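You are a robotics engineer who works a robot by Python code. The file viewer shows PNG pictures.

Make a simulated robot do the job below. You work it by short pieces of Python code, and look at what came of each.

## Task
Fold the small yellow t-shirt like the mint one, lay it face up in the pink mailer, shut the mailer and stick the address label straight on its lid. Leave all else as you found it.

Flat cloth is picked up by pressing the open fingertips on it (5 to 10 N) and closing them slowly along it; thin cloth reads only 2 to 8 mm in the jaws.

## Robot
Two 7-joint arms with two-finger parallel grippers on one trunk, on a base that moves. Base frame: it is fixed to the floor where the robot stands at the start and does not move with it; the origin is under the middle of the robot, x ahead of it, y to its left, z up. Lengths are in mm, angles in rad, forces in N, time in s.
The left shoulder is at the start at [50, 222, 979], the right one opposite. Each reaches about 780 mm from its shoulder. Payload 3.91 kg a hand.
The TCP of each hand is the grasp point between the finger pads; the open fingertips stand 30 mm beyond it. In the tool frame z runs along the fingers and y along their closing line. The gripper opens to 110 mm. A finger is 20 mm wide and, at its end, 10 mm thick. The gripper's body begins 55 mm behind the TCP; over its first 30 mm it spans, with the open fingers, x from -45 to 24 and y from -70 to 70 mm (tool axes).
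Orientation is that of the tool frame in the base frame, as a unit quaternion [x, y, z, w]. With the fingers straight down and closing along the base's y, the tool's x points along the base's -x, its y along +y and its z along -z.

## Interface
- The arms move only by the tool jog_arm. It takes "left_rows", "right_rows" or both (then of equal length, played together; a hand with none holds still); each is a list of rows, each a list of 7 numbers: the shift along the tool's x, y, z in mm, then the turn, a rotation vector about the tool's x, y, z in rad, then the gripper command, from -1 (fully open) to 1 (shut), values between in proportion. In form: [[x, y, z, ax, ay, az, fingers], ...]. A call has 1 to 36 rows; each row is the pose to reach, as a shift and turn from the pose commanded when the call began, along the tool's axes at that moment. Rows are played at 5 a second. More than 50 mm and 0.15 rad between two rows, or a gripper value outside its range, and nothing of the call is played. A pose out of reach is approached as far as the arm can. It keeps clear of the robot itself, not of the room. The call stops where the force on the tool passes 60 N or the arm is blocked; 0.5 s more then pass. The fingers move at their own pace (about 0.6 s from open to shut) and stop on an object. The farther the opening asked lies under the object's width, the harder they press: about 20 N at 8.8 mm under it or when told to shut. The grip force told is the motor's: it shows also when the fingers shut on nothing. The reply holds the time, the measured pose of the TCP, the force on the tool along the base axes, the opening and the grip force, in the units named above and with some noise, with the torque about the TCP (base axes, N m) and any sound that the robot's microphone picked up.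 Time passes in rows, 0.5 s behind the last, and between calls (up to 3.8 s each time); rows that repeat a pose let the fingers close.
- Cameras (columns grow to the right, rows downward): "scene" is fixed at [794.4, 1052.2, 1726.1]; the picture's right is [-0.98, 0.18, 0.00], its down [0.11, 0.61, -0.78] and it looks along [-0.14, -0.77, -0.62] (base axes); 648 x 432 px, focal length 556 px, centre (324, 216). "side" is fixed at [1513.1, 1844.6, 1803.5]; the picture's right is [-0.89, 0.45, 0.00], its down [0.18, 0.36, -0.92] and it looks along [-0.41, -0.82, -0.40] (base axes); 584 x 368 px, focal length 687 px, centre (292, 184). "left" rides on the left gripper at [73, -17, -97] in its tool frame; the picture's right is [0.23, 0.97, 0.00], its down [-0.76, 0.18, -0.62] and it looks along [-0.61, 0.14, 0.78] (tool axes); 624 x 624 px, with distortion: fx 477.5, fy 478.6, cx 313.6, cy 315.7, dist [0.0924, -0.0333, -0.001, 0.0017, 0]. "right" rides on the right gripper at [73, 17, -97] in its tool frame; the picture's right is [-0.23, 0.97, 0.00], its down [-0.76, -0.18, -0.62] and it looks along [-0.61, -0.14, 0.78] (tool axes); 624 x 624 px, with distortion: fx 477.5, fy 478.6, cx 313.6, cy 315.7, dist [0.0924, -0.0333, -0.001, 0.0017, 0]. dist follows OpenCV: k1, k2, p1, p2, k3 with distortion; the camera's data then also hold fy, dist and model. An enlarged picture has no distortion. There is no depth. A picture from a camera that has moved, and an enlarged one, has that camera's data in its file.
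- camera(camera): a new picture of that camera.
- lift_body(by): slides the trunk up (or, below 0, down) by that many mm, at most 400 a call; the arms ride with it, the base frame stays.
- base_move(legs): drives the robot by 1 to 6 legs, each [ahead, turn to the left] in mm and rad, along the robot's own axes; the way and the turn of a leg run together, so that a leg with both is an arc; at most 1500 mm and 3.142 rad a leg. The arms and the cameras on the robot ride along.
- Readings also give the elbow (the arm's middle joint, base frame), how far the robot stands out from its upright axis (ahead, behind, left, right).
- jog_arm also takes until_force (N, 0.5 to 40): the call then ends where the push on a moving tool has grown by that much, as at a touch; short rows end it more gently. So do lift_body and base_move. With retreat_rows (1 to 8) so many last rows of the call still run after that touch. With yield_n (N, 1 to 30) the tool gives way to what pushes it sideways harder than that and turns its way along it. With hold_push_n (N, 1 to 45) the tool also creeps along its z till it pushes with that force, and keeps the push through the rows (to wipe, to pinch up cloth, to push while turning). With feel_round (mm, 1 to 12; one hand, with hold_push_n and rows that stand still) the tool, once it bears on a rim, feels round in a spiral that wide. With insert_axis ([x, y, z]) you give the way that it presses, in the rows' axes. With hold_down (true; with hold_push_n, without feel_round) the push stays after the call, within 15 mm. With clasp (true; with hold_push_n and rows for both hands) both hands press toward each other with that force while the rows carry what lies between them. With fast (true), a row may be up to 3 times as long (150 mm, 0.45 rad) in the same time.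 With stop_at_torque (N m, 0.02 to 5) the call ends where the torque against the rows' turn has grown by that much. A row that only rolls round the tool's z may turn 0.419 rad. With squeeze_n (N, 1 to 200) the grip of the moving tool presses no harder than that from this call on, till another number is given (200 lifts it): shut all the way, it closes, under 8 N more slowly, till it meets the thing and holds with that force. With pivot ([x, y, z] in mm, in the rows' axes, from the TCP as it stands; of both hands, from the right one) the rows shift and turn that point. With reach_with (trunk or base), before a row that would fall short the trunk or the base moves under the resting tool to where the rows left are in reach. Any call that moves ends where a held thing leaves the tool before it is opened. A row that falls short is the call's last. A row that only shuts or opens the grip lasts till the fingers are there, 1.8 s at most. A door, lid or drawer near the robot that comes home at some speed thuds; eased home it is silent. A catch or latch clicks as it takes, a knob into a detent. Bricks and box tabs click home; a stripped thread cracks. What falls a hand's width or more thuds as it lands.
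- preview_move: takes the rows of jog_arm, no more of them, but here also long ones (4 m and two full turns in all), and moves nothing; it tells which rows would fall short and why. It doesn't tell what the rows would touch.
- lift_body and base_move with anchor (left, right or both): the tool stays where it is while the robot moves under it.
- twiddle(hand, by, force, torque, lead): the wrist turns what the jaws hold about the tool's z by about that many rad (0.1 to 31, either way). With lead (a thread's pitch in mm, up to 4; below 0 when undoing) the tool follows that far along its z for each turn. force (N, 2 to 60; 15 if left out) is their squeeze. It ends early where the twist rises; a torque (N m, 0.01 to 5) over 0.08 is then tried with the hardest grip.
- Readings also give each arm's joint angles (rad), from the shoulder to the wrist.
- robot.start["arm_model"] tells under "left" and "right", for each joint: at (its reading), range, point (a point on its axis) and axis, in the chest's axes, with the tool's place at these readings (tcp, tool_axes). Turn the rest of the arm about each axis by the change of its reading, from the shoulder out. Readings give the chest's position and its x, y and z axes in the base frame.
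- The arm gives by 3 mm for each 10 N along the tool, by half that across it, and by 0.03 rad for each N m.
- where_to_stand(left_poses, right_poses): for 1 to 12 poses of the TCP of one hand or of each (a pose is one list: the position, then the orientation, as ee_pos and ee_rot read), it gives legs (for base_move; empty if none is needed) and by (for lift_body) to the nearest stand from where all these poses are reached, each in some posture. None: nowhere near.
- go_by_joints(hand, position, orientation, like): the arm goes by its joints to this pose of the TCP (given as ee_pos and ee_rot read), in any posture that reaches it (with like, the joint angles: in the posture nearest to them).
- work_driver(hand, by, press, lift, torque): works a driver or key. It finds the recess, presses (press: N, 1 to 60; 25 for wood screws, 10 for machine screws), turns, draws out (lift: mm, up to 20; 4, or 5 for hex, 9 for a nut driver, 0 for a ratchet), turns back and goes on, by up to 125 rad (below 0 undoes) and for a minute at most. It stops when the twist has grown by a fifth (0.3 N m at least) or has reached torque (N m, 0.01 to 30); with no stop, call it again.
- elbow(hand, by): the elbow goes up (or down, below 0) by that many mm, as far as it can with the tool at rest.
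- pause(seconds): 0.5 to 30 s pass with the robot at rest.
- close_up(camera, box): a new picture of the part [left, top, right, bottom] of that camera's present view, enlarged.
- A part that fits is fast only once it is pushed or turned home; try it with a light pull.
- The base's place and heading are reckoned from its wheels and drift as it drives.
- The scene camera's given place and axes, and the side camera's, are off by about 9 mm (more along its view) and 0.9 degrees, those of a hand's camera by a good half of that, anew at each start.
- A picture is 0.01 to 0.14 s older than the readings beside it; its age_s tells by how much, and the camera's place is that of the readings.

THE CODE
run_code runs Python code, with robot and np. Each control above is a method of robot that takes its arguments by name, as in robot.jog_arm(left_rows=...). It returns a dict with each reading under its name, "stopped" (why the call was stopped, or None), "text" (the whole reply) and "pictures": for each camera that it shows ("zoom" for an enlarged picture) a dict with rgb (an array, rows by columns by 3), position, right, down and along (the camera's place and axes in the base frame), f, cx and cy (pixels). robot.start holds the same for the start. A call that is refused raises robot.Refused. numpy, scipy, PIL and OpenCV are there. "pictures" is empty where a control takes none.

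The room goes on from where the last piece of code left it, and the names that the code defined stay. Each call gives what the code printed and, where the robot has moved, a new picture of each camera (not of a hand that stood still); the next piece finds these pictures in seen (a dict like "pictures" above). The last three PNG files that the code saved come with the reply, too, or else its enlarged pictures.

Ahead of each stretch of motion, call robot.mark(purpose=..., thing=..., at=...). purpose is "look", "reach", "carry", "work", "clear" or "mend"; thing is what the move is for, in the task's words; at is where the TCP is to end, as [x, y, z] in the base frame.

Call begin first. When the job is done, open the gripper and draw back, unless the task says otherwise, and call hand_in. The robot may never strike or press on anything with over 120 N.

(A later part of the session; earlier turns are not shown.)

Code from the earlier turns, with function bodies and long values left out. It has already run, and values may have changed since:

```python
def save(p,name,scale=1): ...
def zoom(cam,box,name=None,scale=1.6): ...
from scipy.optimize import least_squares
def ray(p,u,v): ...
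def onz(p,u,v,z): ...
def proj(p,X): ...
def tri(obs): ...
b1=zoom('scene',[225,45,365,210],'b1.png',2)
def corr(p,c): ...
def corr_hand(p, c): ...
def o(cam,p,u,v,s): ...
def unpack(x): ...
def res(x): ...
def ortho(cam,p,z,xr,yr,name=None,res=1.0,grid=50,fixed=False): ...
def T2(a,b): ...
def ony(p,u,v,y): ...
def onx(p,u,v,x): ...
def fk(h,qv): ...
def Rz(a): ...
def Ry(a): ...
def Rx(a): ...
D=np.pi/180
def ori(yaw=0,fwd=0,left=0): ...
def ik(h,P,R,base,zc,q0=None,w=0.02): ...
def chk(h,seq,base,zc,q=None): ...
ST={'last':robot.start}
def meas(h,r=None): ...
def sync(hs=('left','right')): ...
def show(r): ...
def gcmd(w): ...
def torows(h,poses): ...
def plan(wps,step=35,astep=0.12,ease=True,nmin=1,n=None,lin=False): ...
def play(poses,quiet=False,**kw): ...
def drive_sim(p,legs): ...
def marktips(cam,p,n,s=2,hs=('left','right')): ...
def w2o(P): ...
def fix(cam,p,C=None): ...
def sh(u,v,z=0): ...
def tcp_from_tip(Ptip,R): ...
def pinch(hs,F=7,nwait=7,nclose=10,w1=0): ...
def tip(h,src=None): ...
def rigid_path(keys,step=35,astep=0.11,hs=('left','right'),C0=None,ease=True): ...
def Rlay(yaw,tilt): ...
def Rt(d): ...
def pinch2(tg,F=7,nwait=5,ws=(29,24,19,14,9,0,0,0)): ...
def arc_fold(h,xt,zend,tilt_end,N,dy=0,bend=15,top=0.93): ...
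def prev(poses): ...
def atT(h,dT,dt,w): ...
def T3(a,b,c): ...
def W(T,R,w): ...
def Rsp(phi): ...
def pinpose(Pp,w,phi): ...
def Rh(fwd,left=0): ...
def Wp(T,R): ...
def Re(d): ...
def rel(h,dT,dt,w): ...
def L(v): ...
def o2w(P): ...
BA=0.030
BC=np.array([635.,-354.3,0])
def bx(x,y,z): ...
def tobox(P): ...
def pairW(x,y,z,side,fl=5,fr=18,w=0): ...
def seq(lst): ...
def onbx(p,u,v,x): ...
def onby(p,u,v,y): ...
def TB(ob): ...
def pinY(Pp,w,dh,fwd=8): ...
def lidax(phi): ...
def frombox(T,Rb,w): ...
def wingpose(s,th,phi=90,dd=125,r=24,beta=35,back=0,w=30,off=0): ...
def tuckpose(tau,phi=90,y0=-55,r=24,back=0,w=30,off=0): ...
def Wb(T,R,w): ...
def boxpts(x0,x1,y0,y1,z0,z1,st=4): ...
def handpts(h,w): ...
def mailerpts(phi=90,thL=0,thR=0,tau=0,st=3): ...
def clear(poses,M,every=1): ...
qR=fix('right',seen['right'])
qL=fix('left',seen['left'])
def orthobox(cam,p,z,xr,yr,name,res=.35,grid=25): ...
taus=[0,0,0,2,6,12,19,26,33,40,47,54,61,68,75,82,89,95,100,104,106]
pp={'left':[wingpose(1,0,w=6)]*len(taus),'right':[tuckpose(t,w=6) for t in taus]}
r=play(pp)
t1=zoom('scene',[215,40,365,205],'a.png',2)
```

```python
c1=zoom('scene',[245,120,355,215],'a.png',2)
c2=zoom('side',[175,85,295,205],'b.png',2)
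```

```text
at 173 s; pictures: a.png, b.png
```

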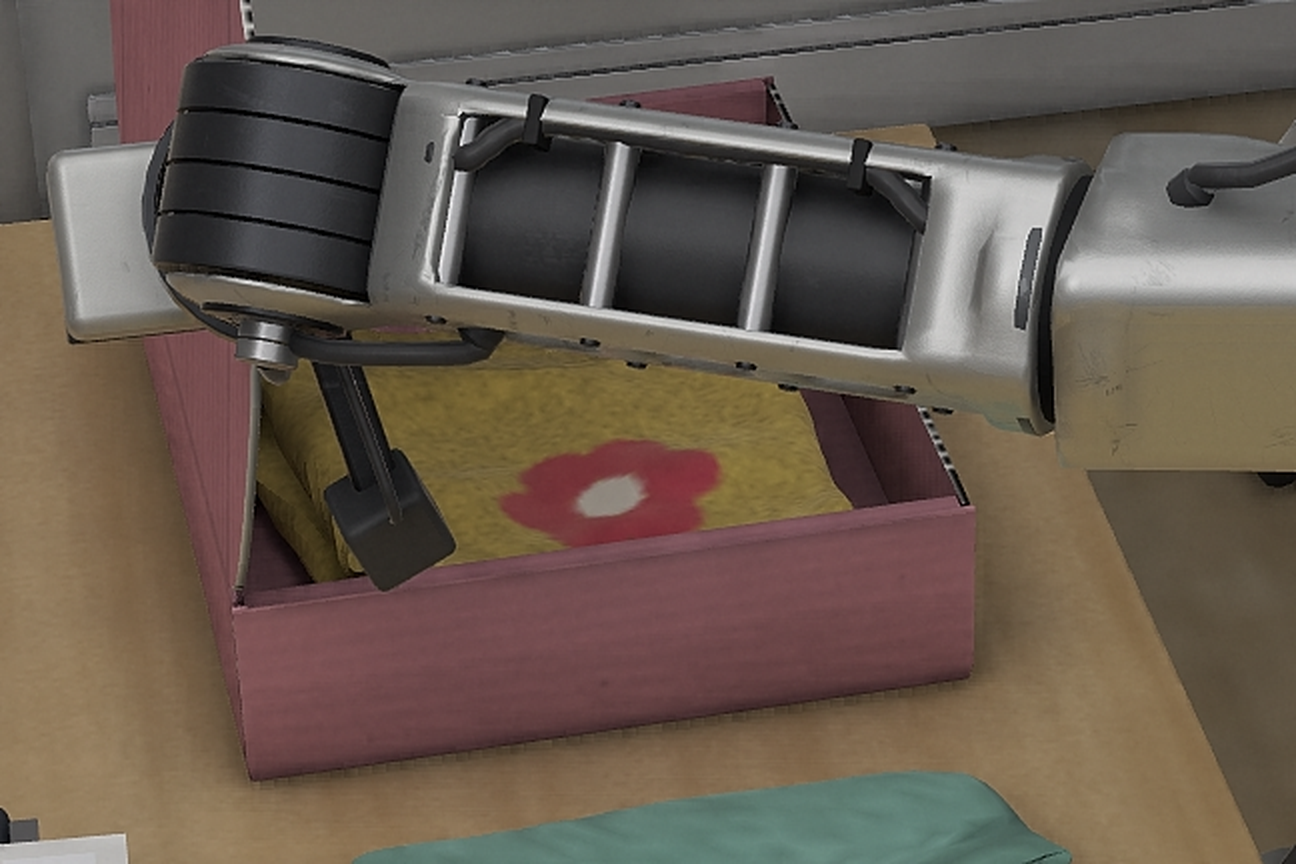

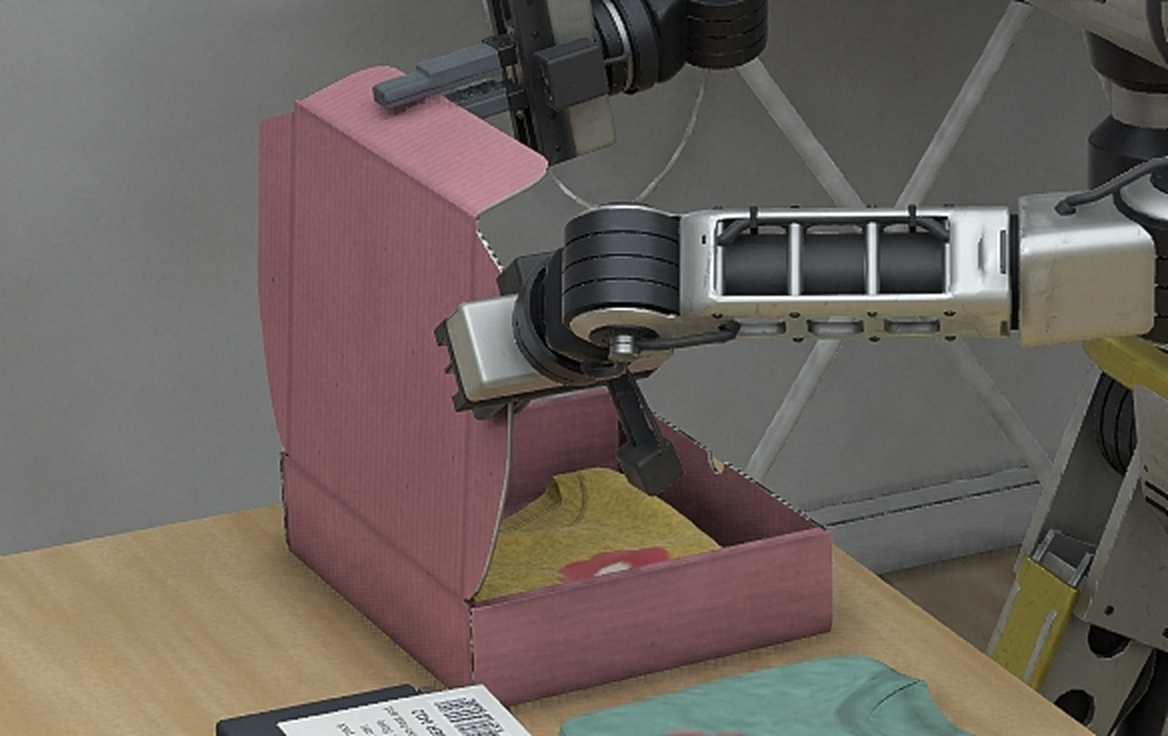

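```python
fs=fix('scene',c1); fd=fix('side',c2); ft=fix('scene',t1)
print('ref FLb',tobox(onz(fix('scene',b1),882/2,785/2,801)),'BLb',tobox(onz(fix('scene',b1),466/2,838/2,801)),'FRt',tobox(onz(fix('scene',b1),777/2,440/2,865)))
print('now FLb',tobox(onz(fs,971/2,676/2,801)),'BLb',tobox(onz(fs,252/2,780/2,801)),'FRt',tobox(onz(fs,772/2,78/2,865)))
print('tuck L root',TB([(ft,464/2,364/2),(fd,478/2,217/2)]),'R root',TB([(ft,395/2,160/2),(fd,296/2,102/2)]))
print('tuck L tip',TB([(ft,562/2,300/2),(fd,548/2,163/2)]))
print('tip right',tobox(tip('right')),'tip left',tobox(tip('left')))
```

```text
ref FLb [-114.7  140.   801. ] BLb [114.7 139.  801. ] FRt [-114.9 -139.4  865. ]
now FLb [-103.6  134.6  801. ] BLb [125.5 140.1 801. ] FRt [ -96.8 -146.5  865. ]
tuck L root (array([ 104.9,  126. , 1088.7]), [0.5, 0.5]) R root (array([ 114. , -126.1, 1088.8]), [0.2, 0.2])
tuck L tip (array([  53.1,  103.8, 1105.7]), [0.9, 0.9])
tip right [  89.   -54.5 1098.3] tip left [113.8 153.8 991.4]
at 173 s; pictures: none, as the robot has not moved
```

```python
def tuck2(tau,cx=111.5,cz=1089,y0=-55,r=24,back=0,w=6,off=0):
    t=tau*D; u=np.array([-np.sin(t),0,np.cos(t)]); z=-u; y=np.array([-np.cos(t),0,-np.sin(t)])
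    return frombox(np.array([cx,y0,cz])+u*(r+back)-y*off,np.stack([np.cross(y,z),y,z],1),w)
pp={'right':[tuck2(t) for t in (83,89,96,103,109,114,118,118)]}
if prev(pp):
    robot.mark(purpose='work',thing='pink mailer',at=[float(v) for v in pp['right'][-1][0]])
    r=play(pp)
    t1=zoom('scene',[215,40,365,205],'a.png',2)
    c2=zoom('side',[175,85,295,205],'b.png',2)
```

```text
rows 8 every row is in reach
t 174.6 stopped: stopped in row 5 (right hand): the held thing left the tool; the commanded pose is now the measured one
left [ 743.3 -172.6 1008.6] F [0.2 1.1 0.6] w 5.7 gf 1.3 q [1.38, 0.81, -1.41, 1.31, 2.34, -1.15, -1.27]
right [ 695.4 -406.8 1075.8] F [-1.2 -0.9  1.6] w 7.2 gf 1.9 q [1.64, 0.44, -2.18, 2.14, -0.48, -1.85, 0.47]
  | right joints allow a turn about the tool's z of: [3.665, -3.84]
  | robot x, y, heading: [213.5, -326.7, 0.009]
  | chest position: [212.8, -328.5, 1160.0]
  | stopped in row 5 (right hand): the held thing left the tool; the commanded pose is now the measured one
at 175 s; pictures: scene, right, side, a.png, b.png
```

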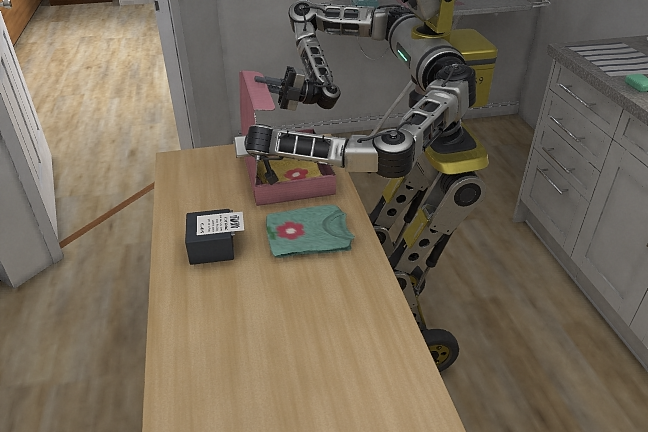

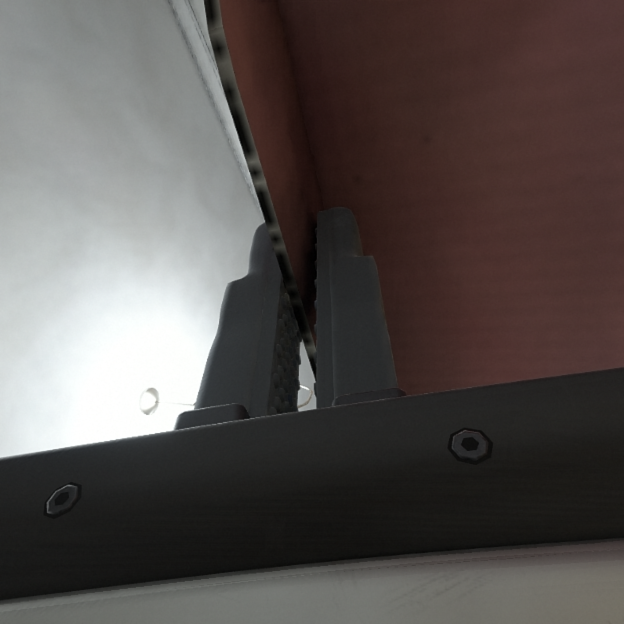

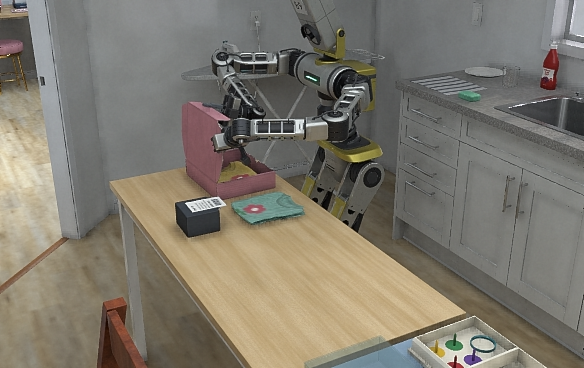

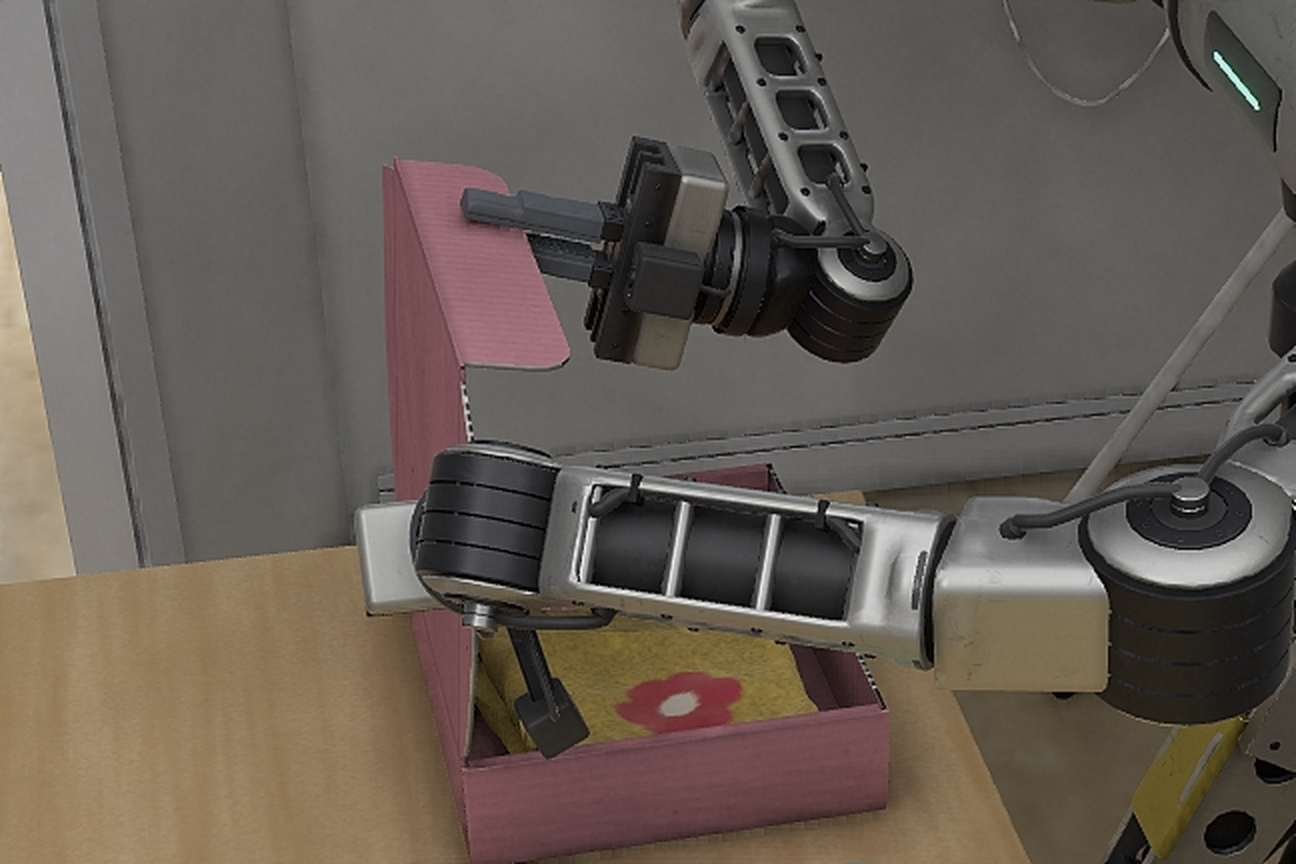

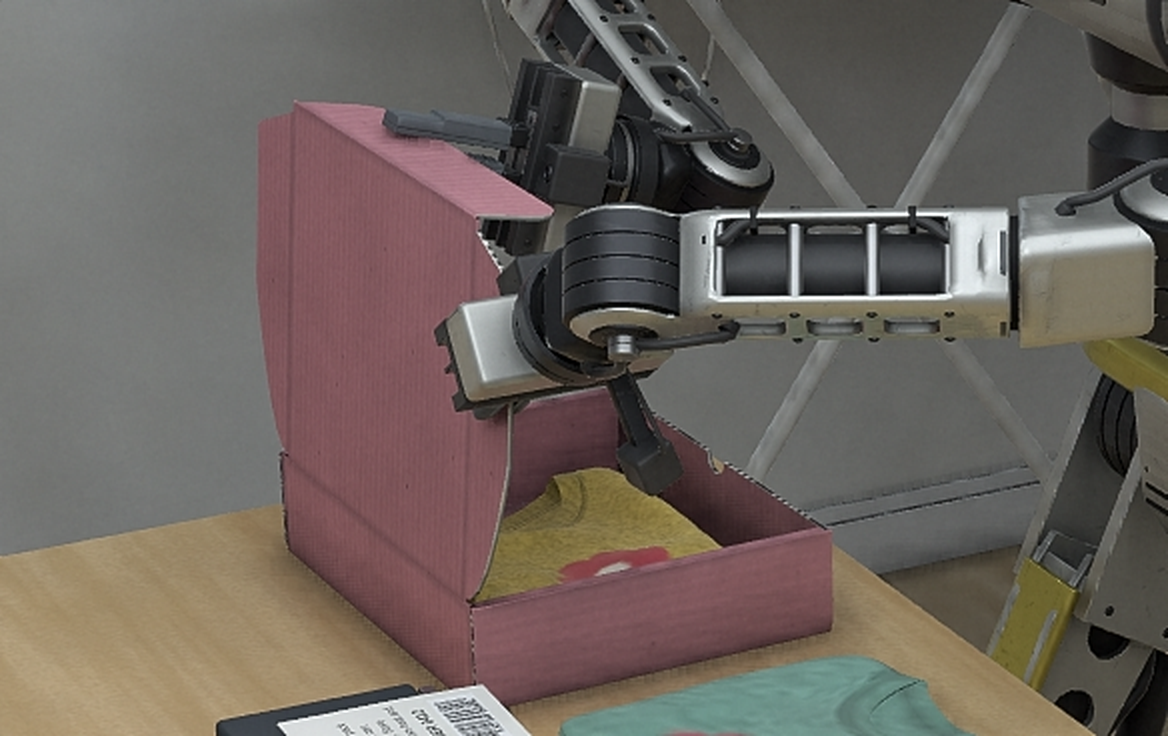

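```python
pp={'right':[tuck2(t) for t in (109,114,118,118)]}
r=play(pp,quiet=True); print(r['stopped'],r['right_grip_width'])
t1=zoom('scene',[225,55,333,127],'a.png',2)
pp={'right':[tuck2(116,w=30),tuck2(112,w=60),tuck2(106,w=80),tuck2(100,w=80),tuck2(100,w=80)]}
r=play(pp)
t2=zoom('scene',[225,55,333,127],'b.png',2)
c2=zoom('side',[175,85,295,205],'c.png',2)
```

```text
None 7.5
t 176.8 stopped: None
left [ 743.6 -172.5 1008.6] F [ 0.  -0.2  2. ] w 5.4 gf 0.8 q [1.39, 0.81, -1.42, 1.31, 2.35, -1.15, -1.27]
right [ 696.  -407.5 1078.2] F [-0.2  1.8 -2.7] w 80.1 gf 0.1 q [1.47, 0.56, -1.9, 2.2, -0.44, -1.71, 0.23]
  | right joints allow a turn about the tool's z of: [3.84, -4.014]
  | robot x, y, heading: [213.5, -326.7, 0.009]
  | chest position: [213.0, -328.4, 1159.2]
at 177 s; pictures: scene, right, side, a.png, b.png, c.png
```

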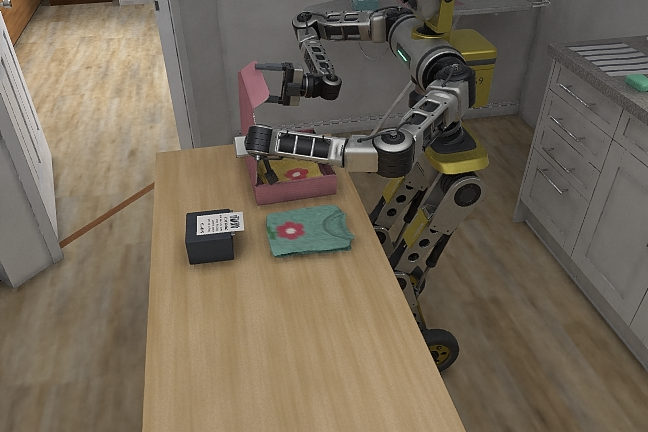

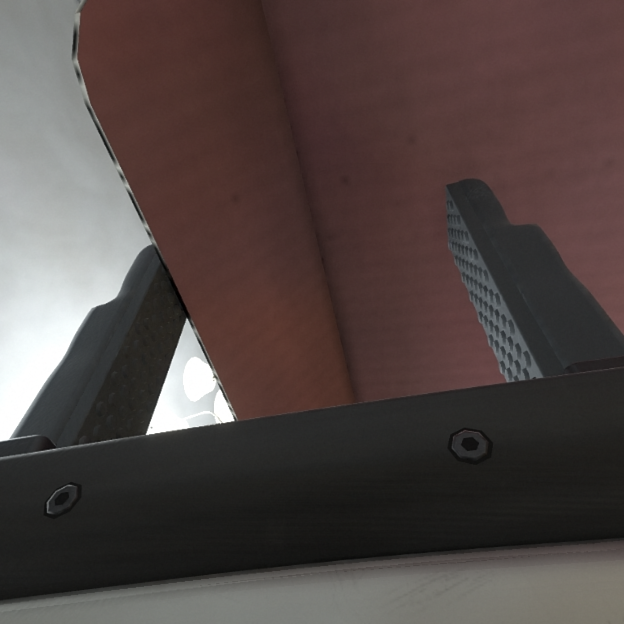

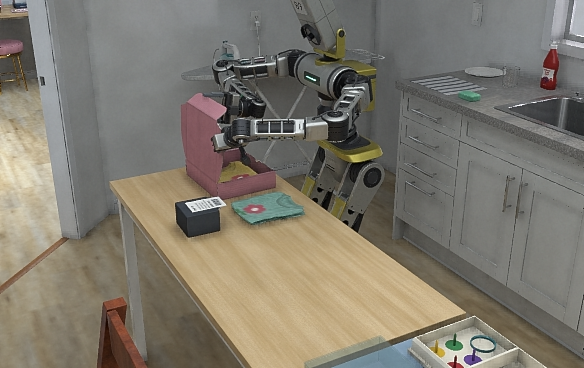

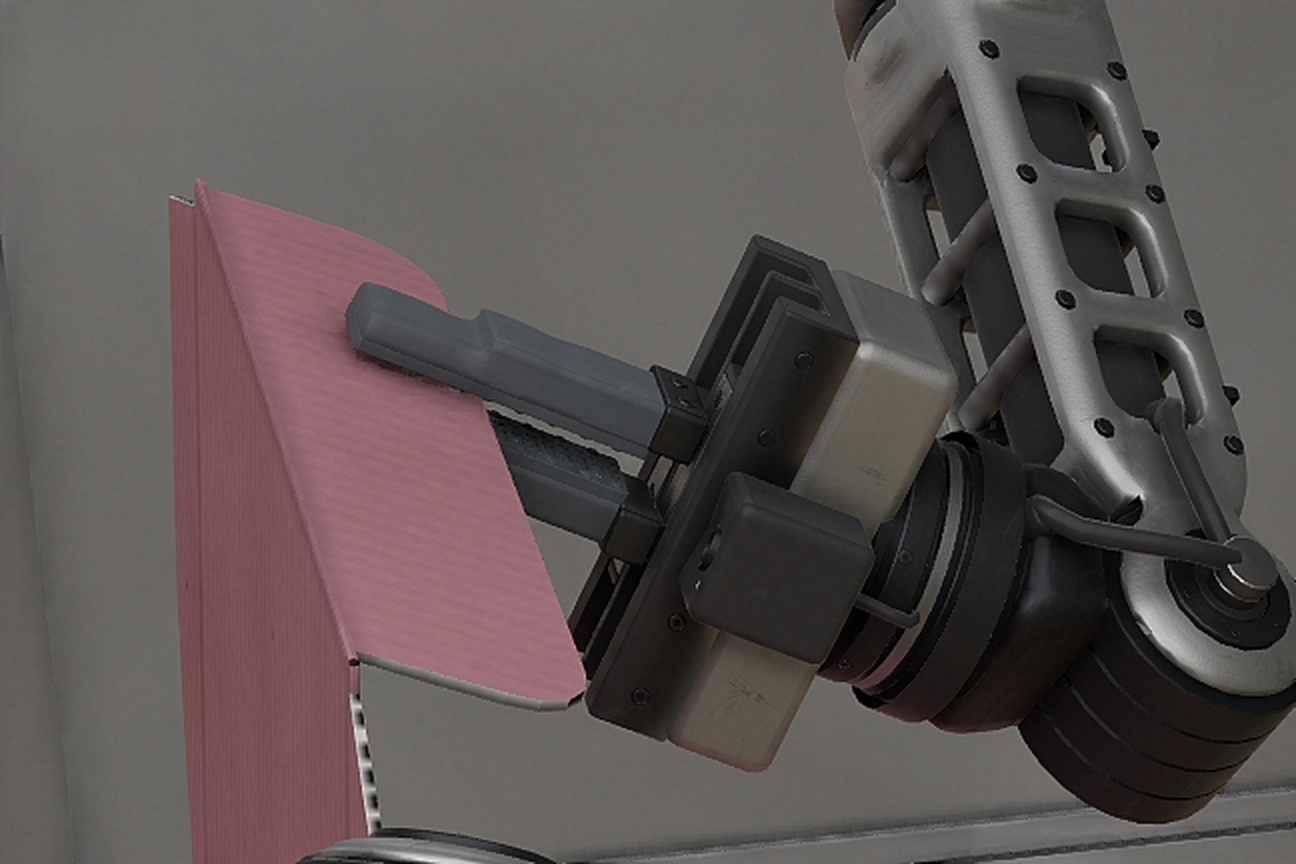

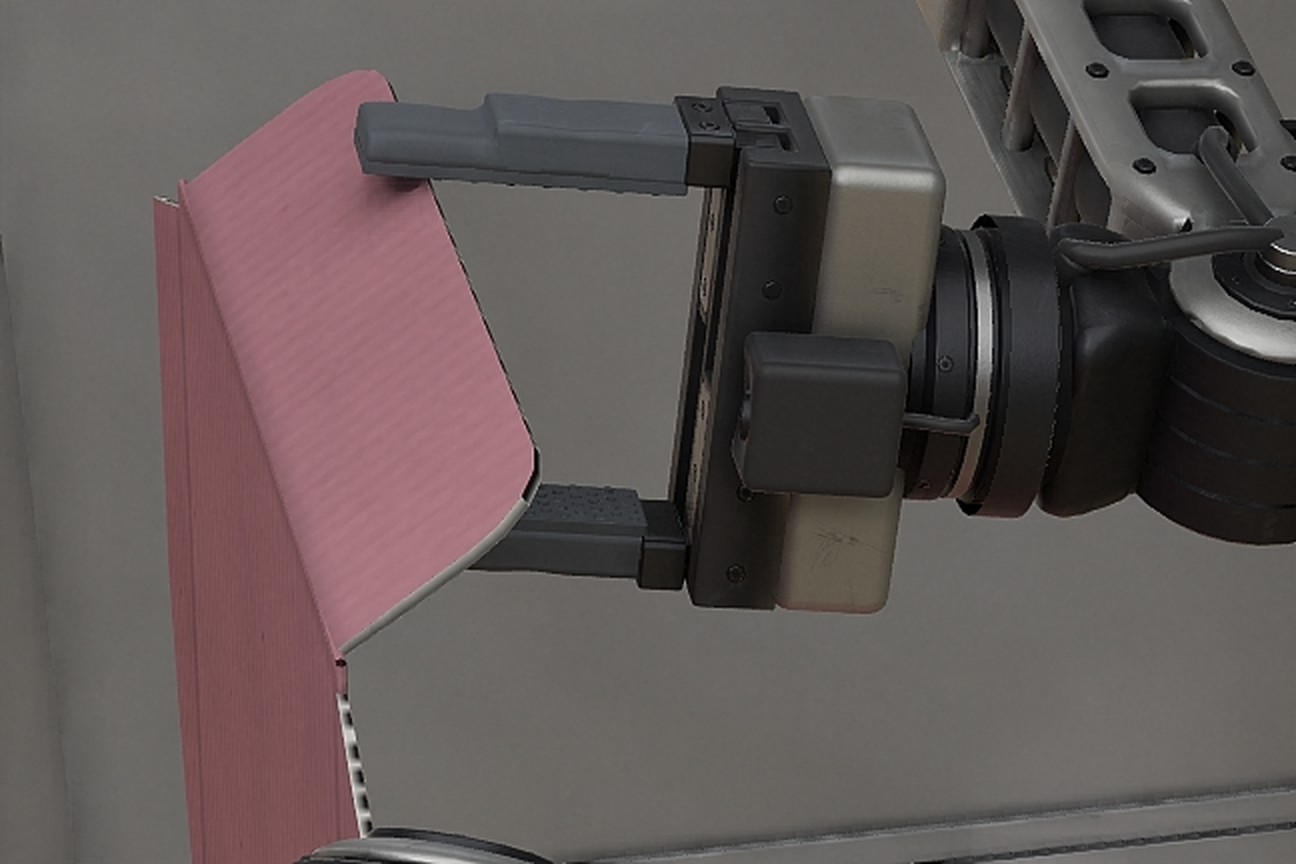

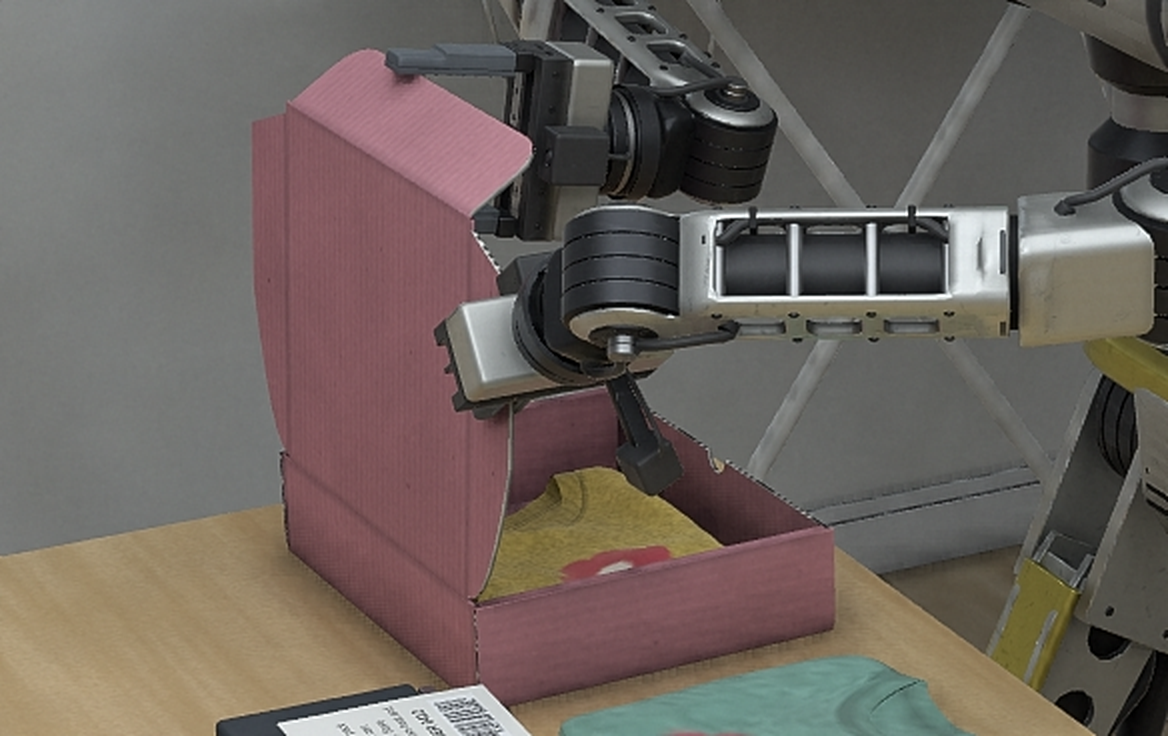

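```python
BC0=BC.copy(); BA0=BA
c1=zoom('scene',[245,120,355,215],'a.png',2)
GD,GRr,GB=175,34,70
def wp2(s,th,phi,back=0,w=0,off=0,beta=None): return wingpose(s,th,phi,GD,GRr,beta or GB,back,w,off)
states=[(t,87) for t in (0,15,30,45,60,75)]+[(90,84),(96,76)]+[(96,p) for p in (68,60,52,44,36,28,20)]
q={h:ST['last'][h+'_joint angles'] for h in('left','right')}
for zc in (1160,1100):
    print('trunk',zc)
    for h,s in(('left',1),('right',-1)):
        qq=q[h]
        for th,phi in states[::2]:
            P,R,_=wp2(s,th,phi); qq,e,er,el=ik(h,P,R,(213,-328.5,0.011),zc,qq); print(h,th,phi,'err %.0f %.2f'%(e,er),np.round(qq,2).tolist(),el)
for tau in (30,45,55):
    print('tau',tau)
    clear({'left':[wp2(1,t,p,w=3) for t,p in states]},lambda i:mailerpts(states[i][1],states[i][0],states[i][0],tau))
```

```text
trunk 1160
left 0 87 err 0 0.00 [1.79, 0.67, -1.62, 1.42, 1.94, -1.4, -0.81] [ 498.5   66.2 1212.6]
left 30 87 err 0 0.00 [1.85, 0.76, -1.67, 1.7, 1.78, -1.26, -0.1] [ 479.1   87.7 1221.6]
left 60 87 err 0 0.00 [1.91, 0.72, -1.72, 1.86, 1.58, -1.27, 0.65] [ 482.8   78.  1236.4]
left 90 84 err 0 0.00 [1.95, 0.59, -1.75, 1.94, 1.43, -1.39, 1.39] [ 500.7   45.3 1252. ]
left 96 68 err 0 0.00 [1.9, 0.57, -1.8, 2.3, 1.02, -1.52, 1.9] [ 507.5   41.9 1238.8]
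left 96 52 err 1 0.01 [1.61, 0.47, -1.89, 2.49, 0.48, -1.9, 2.13] [ 533.3   15.  1163.2]
left 96 36 err 0 0.00 [0.83, 0.54, -1.76, 2.44, -0.59, -1.99, 1.63] [452.8  31.8 978. ]
left 96 20 err 0 0.00 [0.75, 0.5, -2.01, 2.16, -1.01, -1.98, 1.84] [436.4  23.2 956.5]
right 0 87 err 0 0.00 [1.29, 0.61, -0.77, 1.36, 1.45, -1.88, -0.94] [ 513.2 -706.6 1104.8]
right 30 87 err 0 0.00 [1.19, 0.69, -0.71, 1.66, 1.35, -1.81, -0.3] [ 492.8 -727.9 1084.9]
right 60 87 err 0 0.00 [1.14, 0.67, -0.7, 1.85, 1.17, -1.86, 0.33] [ 493.4 -721.8 1073.3]
right 90 84 err 0 0.00 [1.14, 0.58, -0.77, 1.99, 0.96, -1.99, 0.96] [ 506.2 -698.8 1065.8]
right 96 68 err 0 0.00 [0.96, 0.68, -0.83, 2.38, 0.65, -1.94, 1.21] [ 472.  -722.9 1031.9]
right 96 52 err 14 0.19 [1.16, 0.71, -1.43, 2.49, 0.33, -1.99, 1.63] [ 487.6 -726.1 1067.3]
right 96 36 err 6 0.09 [1.21, 0.7, -2.2, 2.49, -0.54, -1.99, 2.0] [ 486.  -726.8 1064.7]
right 96 20 err 0 0.00 [0.99, 0.68, -2.3, 2.25, -0.96, -1.99, 2.08] [ 461.7 -722.4 1016. ]
trunk 1100
left 0 87 err 0 0.00 [1.9, 0.63, -1.59, 1.34, 2.01, -1.52, -0.81] [ 498.1   56.  1180. ]
left 30 87 err 0 0.00 [1.97, 0.73, -1.65, 1.62, 1.88, -1.36, -0.13] [ 476.3   79.4 1190.3]
left 60 87 err 0 0.00 [2.06, 0.69, -1.72, 1.78, 1.73, -1.34, 0.58] [ 474.3   70.7 1210.3]
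left 90 84 err 0 0.00 [2.13, 0.56, -1.78, 1.86, 1.61, -1.41, 1.3] [ 483.7   39.3 1234.6]
left 96 68 err 0 0.00 [2.13, 0.58, -1.8, 2.25, 1.26, -1.46, 1.83] [ 482.3   42.3 1233.8]
left 96 52 err 3 0.05 [1.65, 0.48, -1.61, 2.49, 0.72, -1.99, 2.0] [ 531.6   17.2 1120.1]
left 96 36 err 6 0.10 [2.04, -0.17, -2.34, 2.49, 0.8, -1.99, 2.98] [ 526.4 -168.1 1220.2]
left 96 20 err 11 0.31 [1.9, -0.24, -2.54, 2.48, 0.59, -1.99, 2.98] [ 537.4 -185.6 1177.4]
right 0 87 err 0 0.00 [1.43, 0.56, -0.76, 1.27, 1.48, -1.99, -0.92] [ 525.6 -694.4 1079.1]
right 30 87 err 0 0.00 [1.34, 0.65, -0.69, 1.58, 1.4, -1.92, -0.28] [ 509.4 -716.5 1058.2]
right 60 87 err 0 0.00 [1.31, 0.63, -0.69, 1.77, 1.25, -1.96, 0.35] [ 511.  -711.8 1050.1]
right 90 84 err 0 0.00 [1.39, 0.61, -0.87, 1.91, 1.16, -1.99, 1.01] [ 518.  -705.5 1068. ]
right 96 68 err 0 0.00 [1.25, 0.71, -0.89, 2.34, 0.92, -1.97, 1.31] [ 495.9 -729.  1038.3]
right 96 52 err 13 0.21 [1.43, 0.72, -1.31, 2.49, 0.78, -1.99, 1.66] [ 501.7 -730.  1072.1]
right 96 36 err 21 0.30 [2.04, -0.09, -2.49, 2.49, 0.8, -1.99, 2.98] [ 536.1 -509.1 1218.4]
right 96 20 err 20 0.41 [1.88, -0.06, -2.55, 2.49, 0.66, -1.99, 2.98] [ 552.3 -519.1 1175.3]
tau 30
left {('fing', 'lid'): (23.3, 7), ('fing', 'wingL'): (1.5, 0), ('body', 'tuck'): (0.8, 14), ('fing', 'tuck'): (26.4, 7), ('fing', 'walls'): (16.1, 14), ('body', 'walls'): (31.5, 14), ('body', 'table'): (4.3, 14)}
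tau 45
left {('fing', 'lid'): (23.3, 7), ('fing', 'wingL'): (1.5, 0), ('body', 'tuck'): (0.8, 6), ('fing', 'tuck'): (11.7, 14), ('fing', 'walls'): (16.1, 14), ('body', 'walls'): (31.5, 14), ('body', 'table'): (4.3, 14)}
tau 55
left {('fing', 'lid'): (23.3, 7), ('fing', 'wingL'): (1.5, 0), ('body', 'tuck'): (2.9, 7), ('fing', 'tuck'): (3.1, 7), ('fing', 'walls'): (16.1, 14), ('body', 'walls'): (31.5, 14), ('body', 'table'): (4.3, 14)}
at 177 s; pictures: a.png
```

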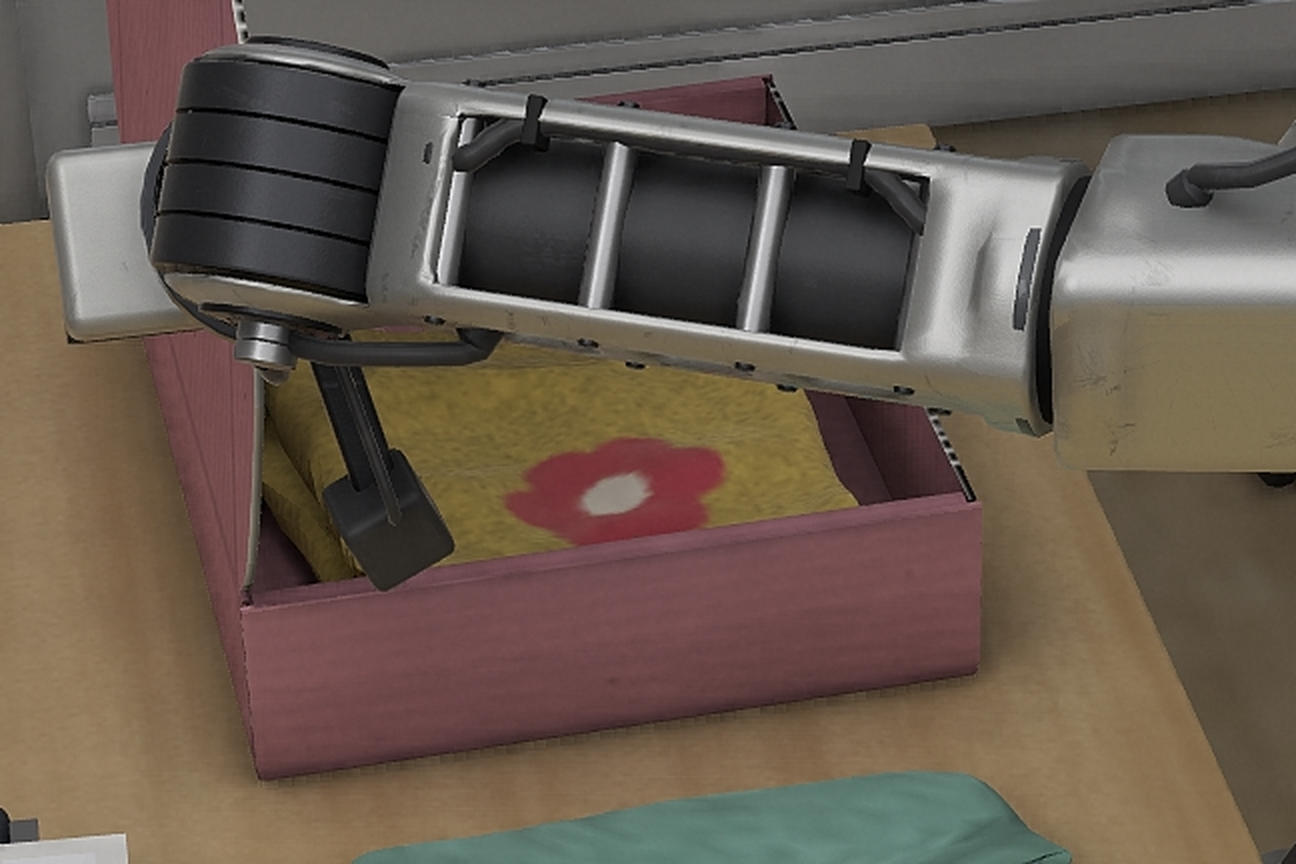

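```python
REFP=[(np.array([-114.7,140.]),801),(np.array([114.7,139.]),801),(np.array([-114.9,-139.4]),865)]
def fitbox(p,uvs,s=2):
    global BC,BA
    f=fix('scene',p); Q=np.array([onz(f,u/s,v/s,z)[:2] for (u,v),(_,z) in zip(uvs,REFP)]); Pm=np.array([a for a,_ in REFP])
    sol=least_squares(lambda v:((Pm@Rz(v[2])[:2,:2].T+v[:2])-Q).ravel(),[635,-354,.03])
    BC=np.r_[sol.x[:2],0]; BA=sol.x[2]; print('box',BC,round(BA,4),'res',np.abs(sol.fun).max().round(1))
old=(BC.copy(),BA)
w1=[tuck2(92,back=14,w=80),tuck2(78,back=50,w=80)]
fitbox(c1,[(979,671),(261,780),(772,76)])
ft=fix('scene',t2); fd=fix('side',c2)
print('tuck L root',TB([(ft,342/2,661/2),(fd,473/2,217/2)]),'R root',TB([(ft,183/2,184/2),(fd,288/2,102/2)]))
PH=87
def wp3(s,th,back=0,w=30,phi=None,off=0): return wingpose(s,th,phi or PH,135,24,32,back,w,off)
pp=plan({'right':w1+[Wb([15,-150,1095],Rz(55*D)@ori(0,62)@Rz(-35*D),60),Wb([65,-212,1055],Rz(80*D)@ori(0,58),44),wp3(-1,0,back=62,w=40),wp3(-1,0,back=42,w=40)]},step=28,astep=.13)
clear(pp,mailerpts(PH,0,0,45)); prev(pp)
for P,R,w in pp['right'][::2]: print(tobox(P+R@[0,0,30]),R[:,2]*10,R[:,0]*10)
```

```text
box [ 648.1 -357.2    0. ] 0.0679 res 1.0
tuck L root (array([ 100.9,  129.1, 1089.8]), [0.1, 0.1]) R root (array([ 100. , -129.8, 1088.6]), [0.2, 0.2])
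right {('fing', 'lid'): (30.2, 0), ('fing', 'tuck'): (1.0, 0), ('fing', 'wingR'): (20.3, 20)}
rows 21 every row is in reach
[  68.2  -54.3 1085.3] [9.9 0.3 1.3] [  0.3 -10.   -0. ]
[  36.7  -52.9 1098.7] [10.   0.3 -0.9] [  0.3 -10.    0. ]
[  23.5  -53.7 1102.2] [ 9.5  1.1 -2.8] [ 0.9 -9.9 -0.8]
[  21.5  -67.9 1098.8] [ 8.8  2.8 -3.9] [ 2.  -9.5 -2.4]
[  19.   -92.7 1096.4] [ 7.7  4.5 -4.6] [ 2.7 -8.7 -4.1]
[  16.6 -121.8 1095.1] [ 6.3  6.1 -4.9] [ 3.  -7.7 -5.7]
[  15.1 -148.5 1095. ] [ 4.7  7.5 -4.7] [ 2.9 -6.3 -7.1]
[  26.6 -181.3 1083.3] [ 3.1  8.  -5.2] [ 1.6 -5.8 -8. ]
[  55.5 -209.6 1061.1] [ 1.4  8.3 -5.3] [-0.1 -5.4 -8.4]
[ 101.2 -210.1 1039.6] [-0.   8.5 -5.3] [ 0.5 -5.3 -8.5]
[ 105.8 -190.6 1023.5] [-0.3  8.5 -5.3] [ 0.8 -5.3 -8.5]
at 177 s; pictures: scene, side
```

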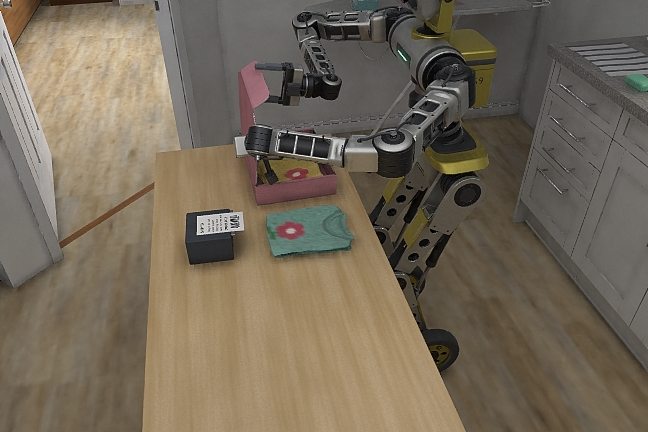

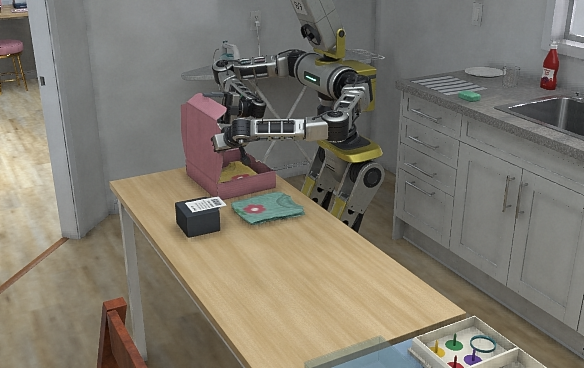

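```python
robot.mark(purpose='reach',thing='pink mailer',at=[float(v) for v in pp['right'][-1][0]])
r=play(pp)
t1=zoom('scene',[215,40,365,205],'a.png',2)
c2=zoom('side',[175,85,295,205],'b.png',2)
```

```text
t 181.5 stopped: None
left [ 743.5 -172.7 1008.4] F [2.2 0.  0.6] w 5.1 gf 0.6 q [1.39, 0.81, -1.42, 1.31, 2.35, -1.15, -1.27]
right [ 767.4 -565.7 1037.5] F [-1.4 -0.5 -1.5] w 40.2 gf 0.1 q [1.42, 0.81, -1.34, 0.96, 2.42, -1.5, -1.53]
  | right joints allow a turn about the tool's z of: [4.712, -1.571]
  | robot x, y, heading: [213.5, -326.7, 0.009]
  | chest position: [213.0, -328.5, 1158.8]
at 181 s; pictures: scene, right, side, a.png, b.png
```

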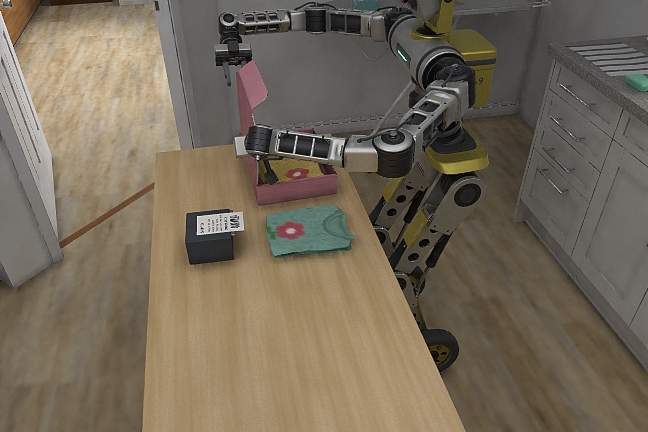

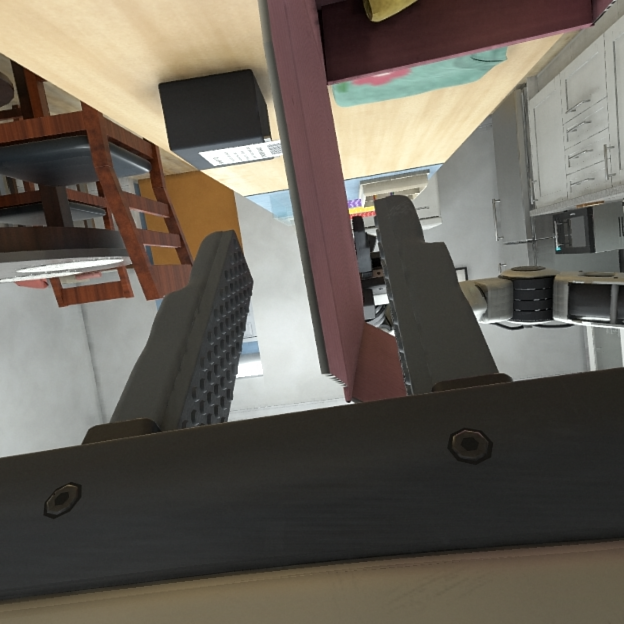

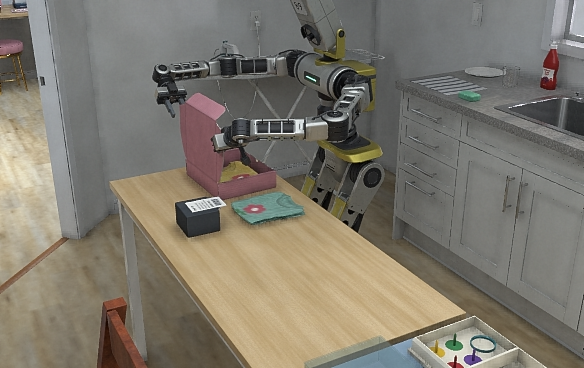

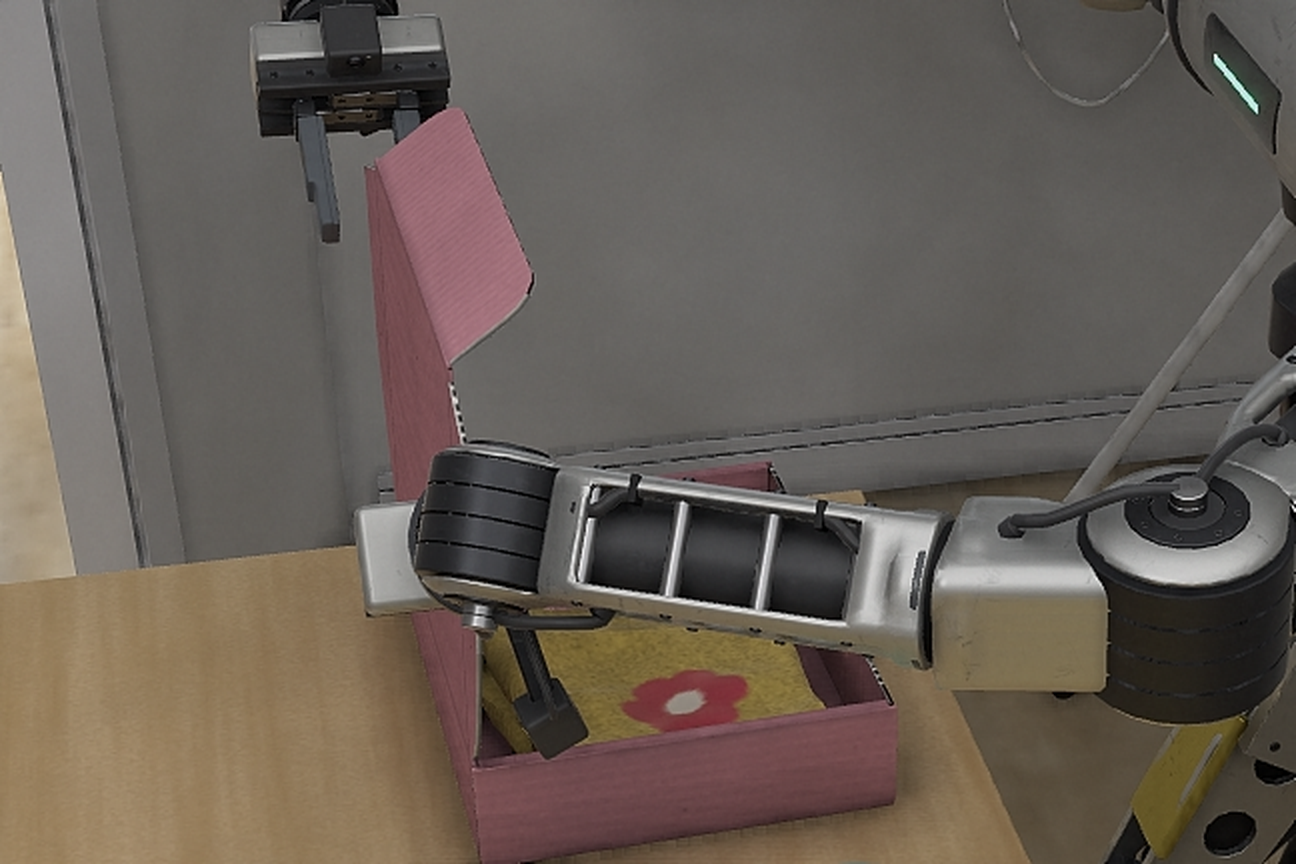

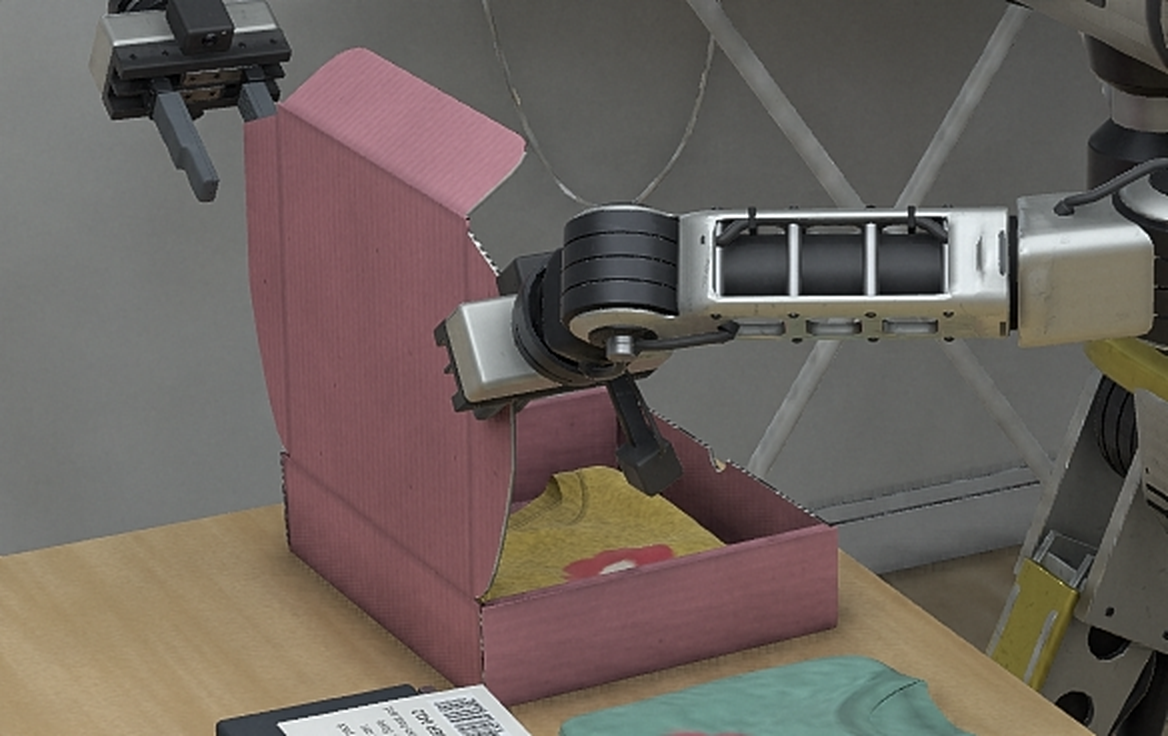

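```python
c1=zoom('scene',[245,120,355,215],'a.png',2)
```

```text
at 181 s; pictures: a.png
```

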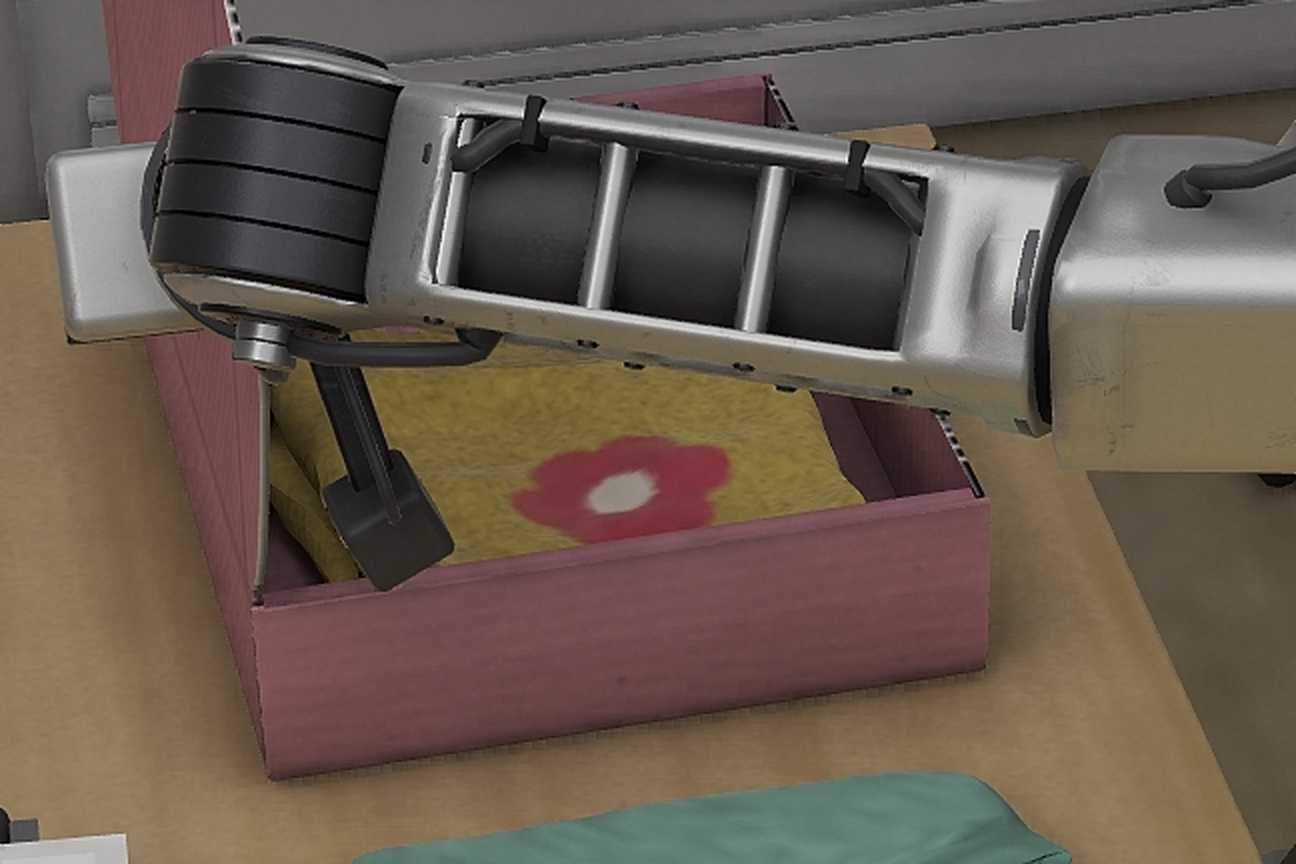

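```python
fitbox(c1,[(986,668),(271,779),(770,74)])
print(REFP)
s1=zoom('scene',[220,90,400,230],'s1.png',1.6)
s2=zoom('side',[235,100,355,200],'s2.png',1.6)
```

```text
box [ 646.8 -357.7    0. ] 0.0774 res 1.0
[(array([-114.7,  140. ]), 801), (array([114.7, 139. ]), 801), (array([-114.9, -139.4]), 865)]
at 181 s; pictures: s1.png, s2.png
```

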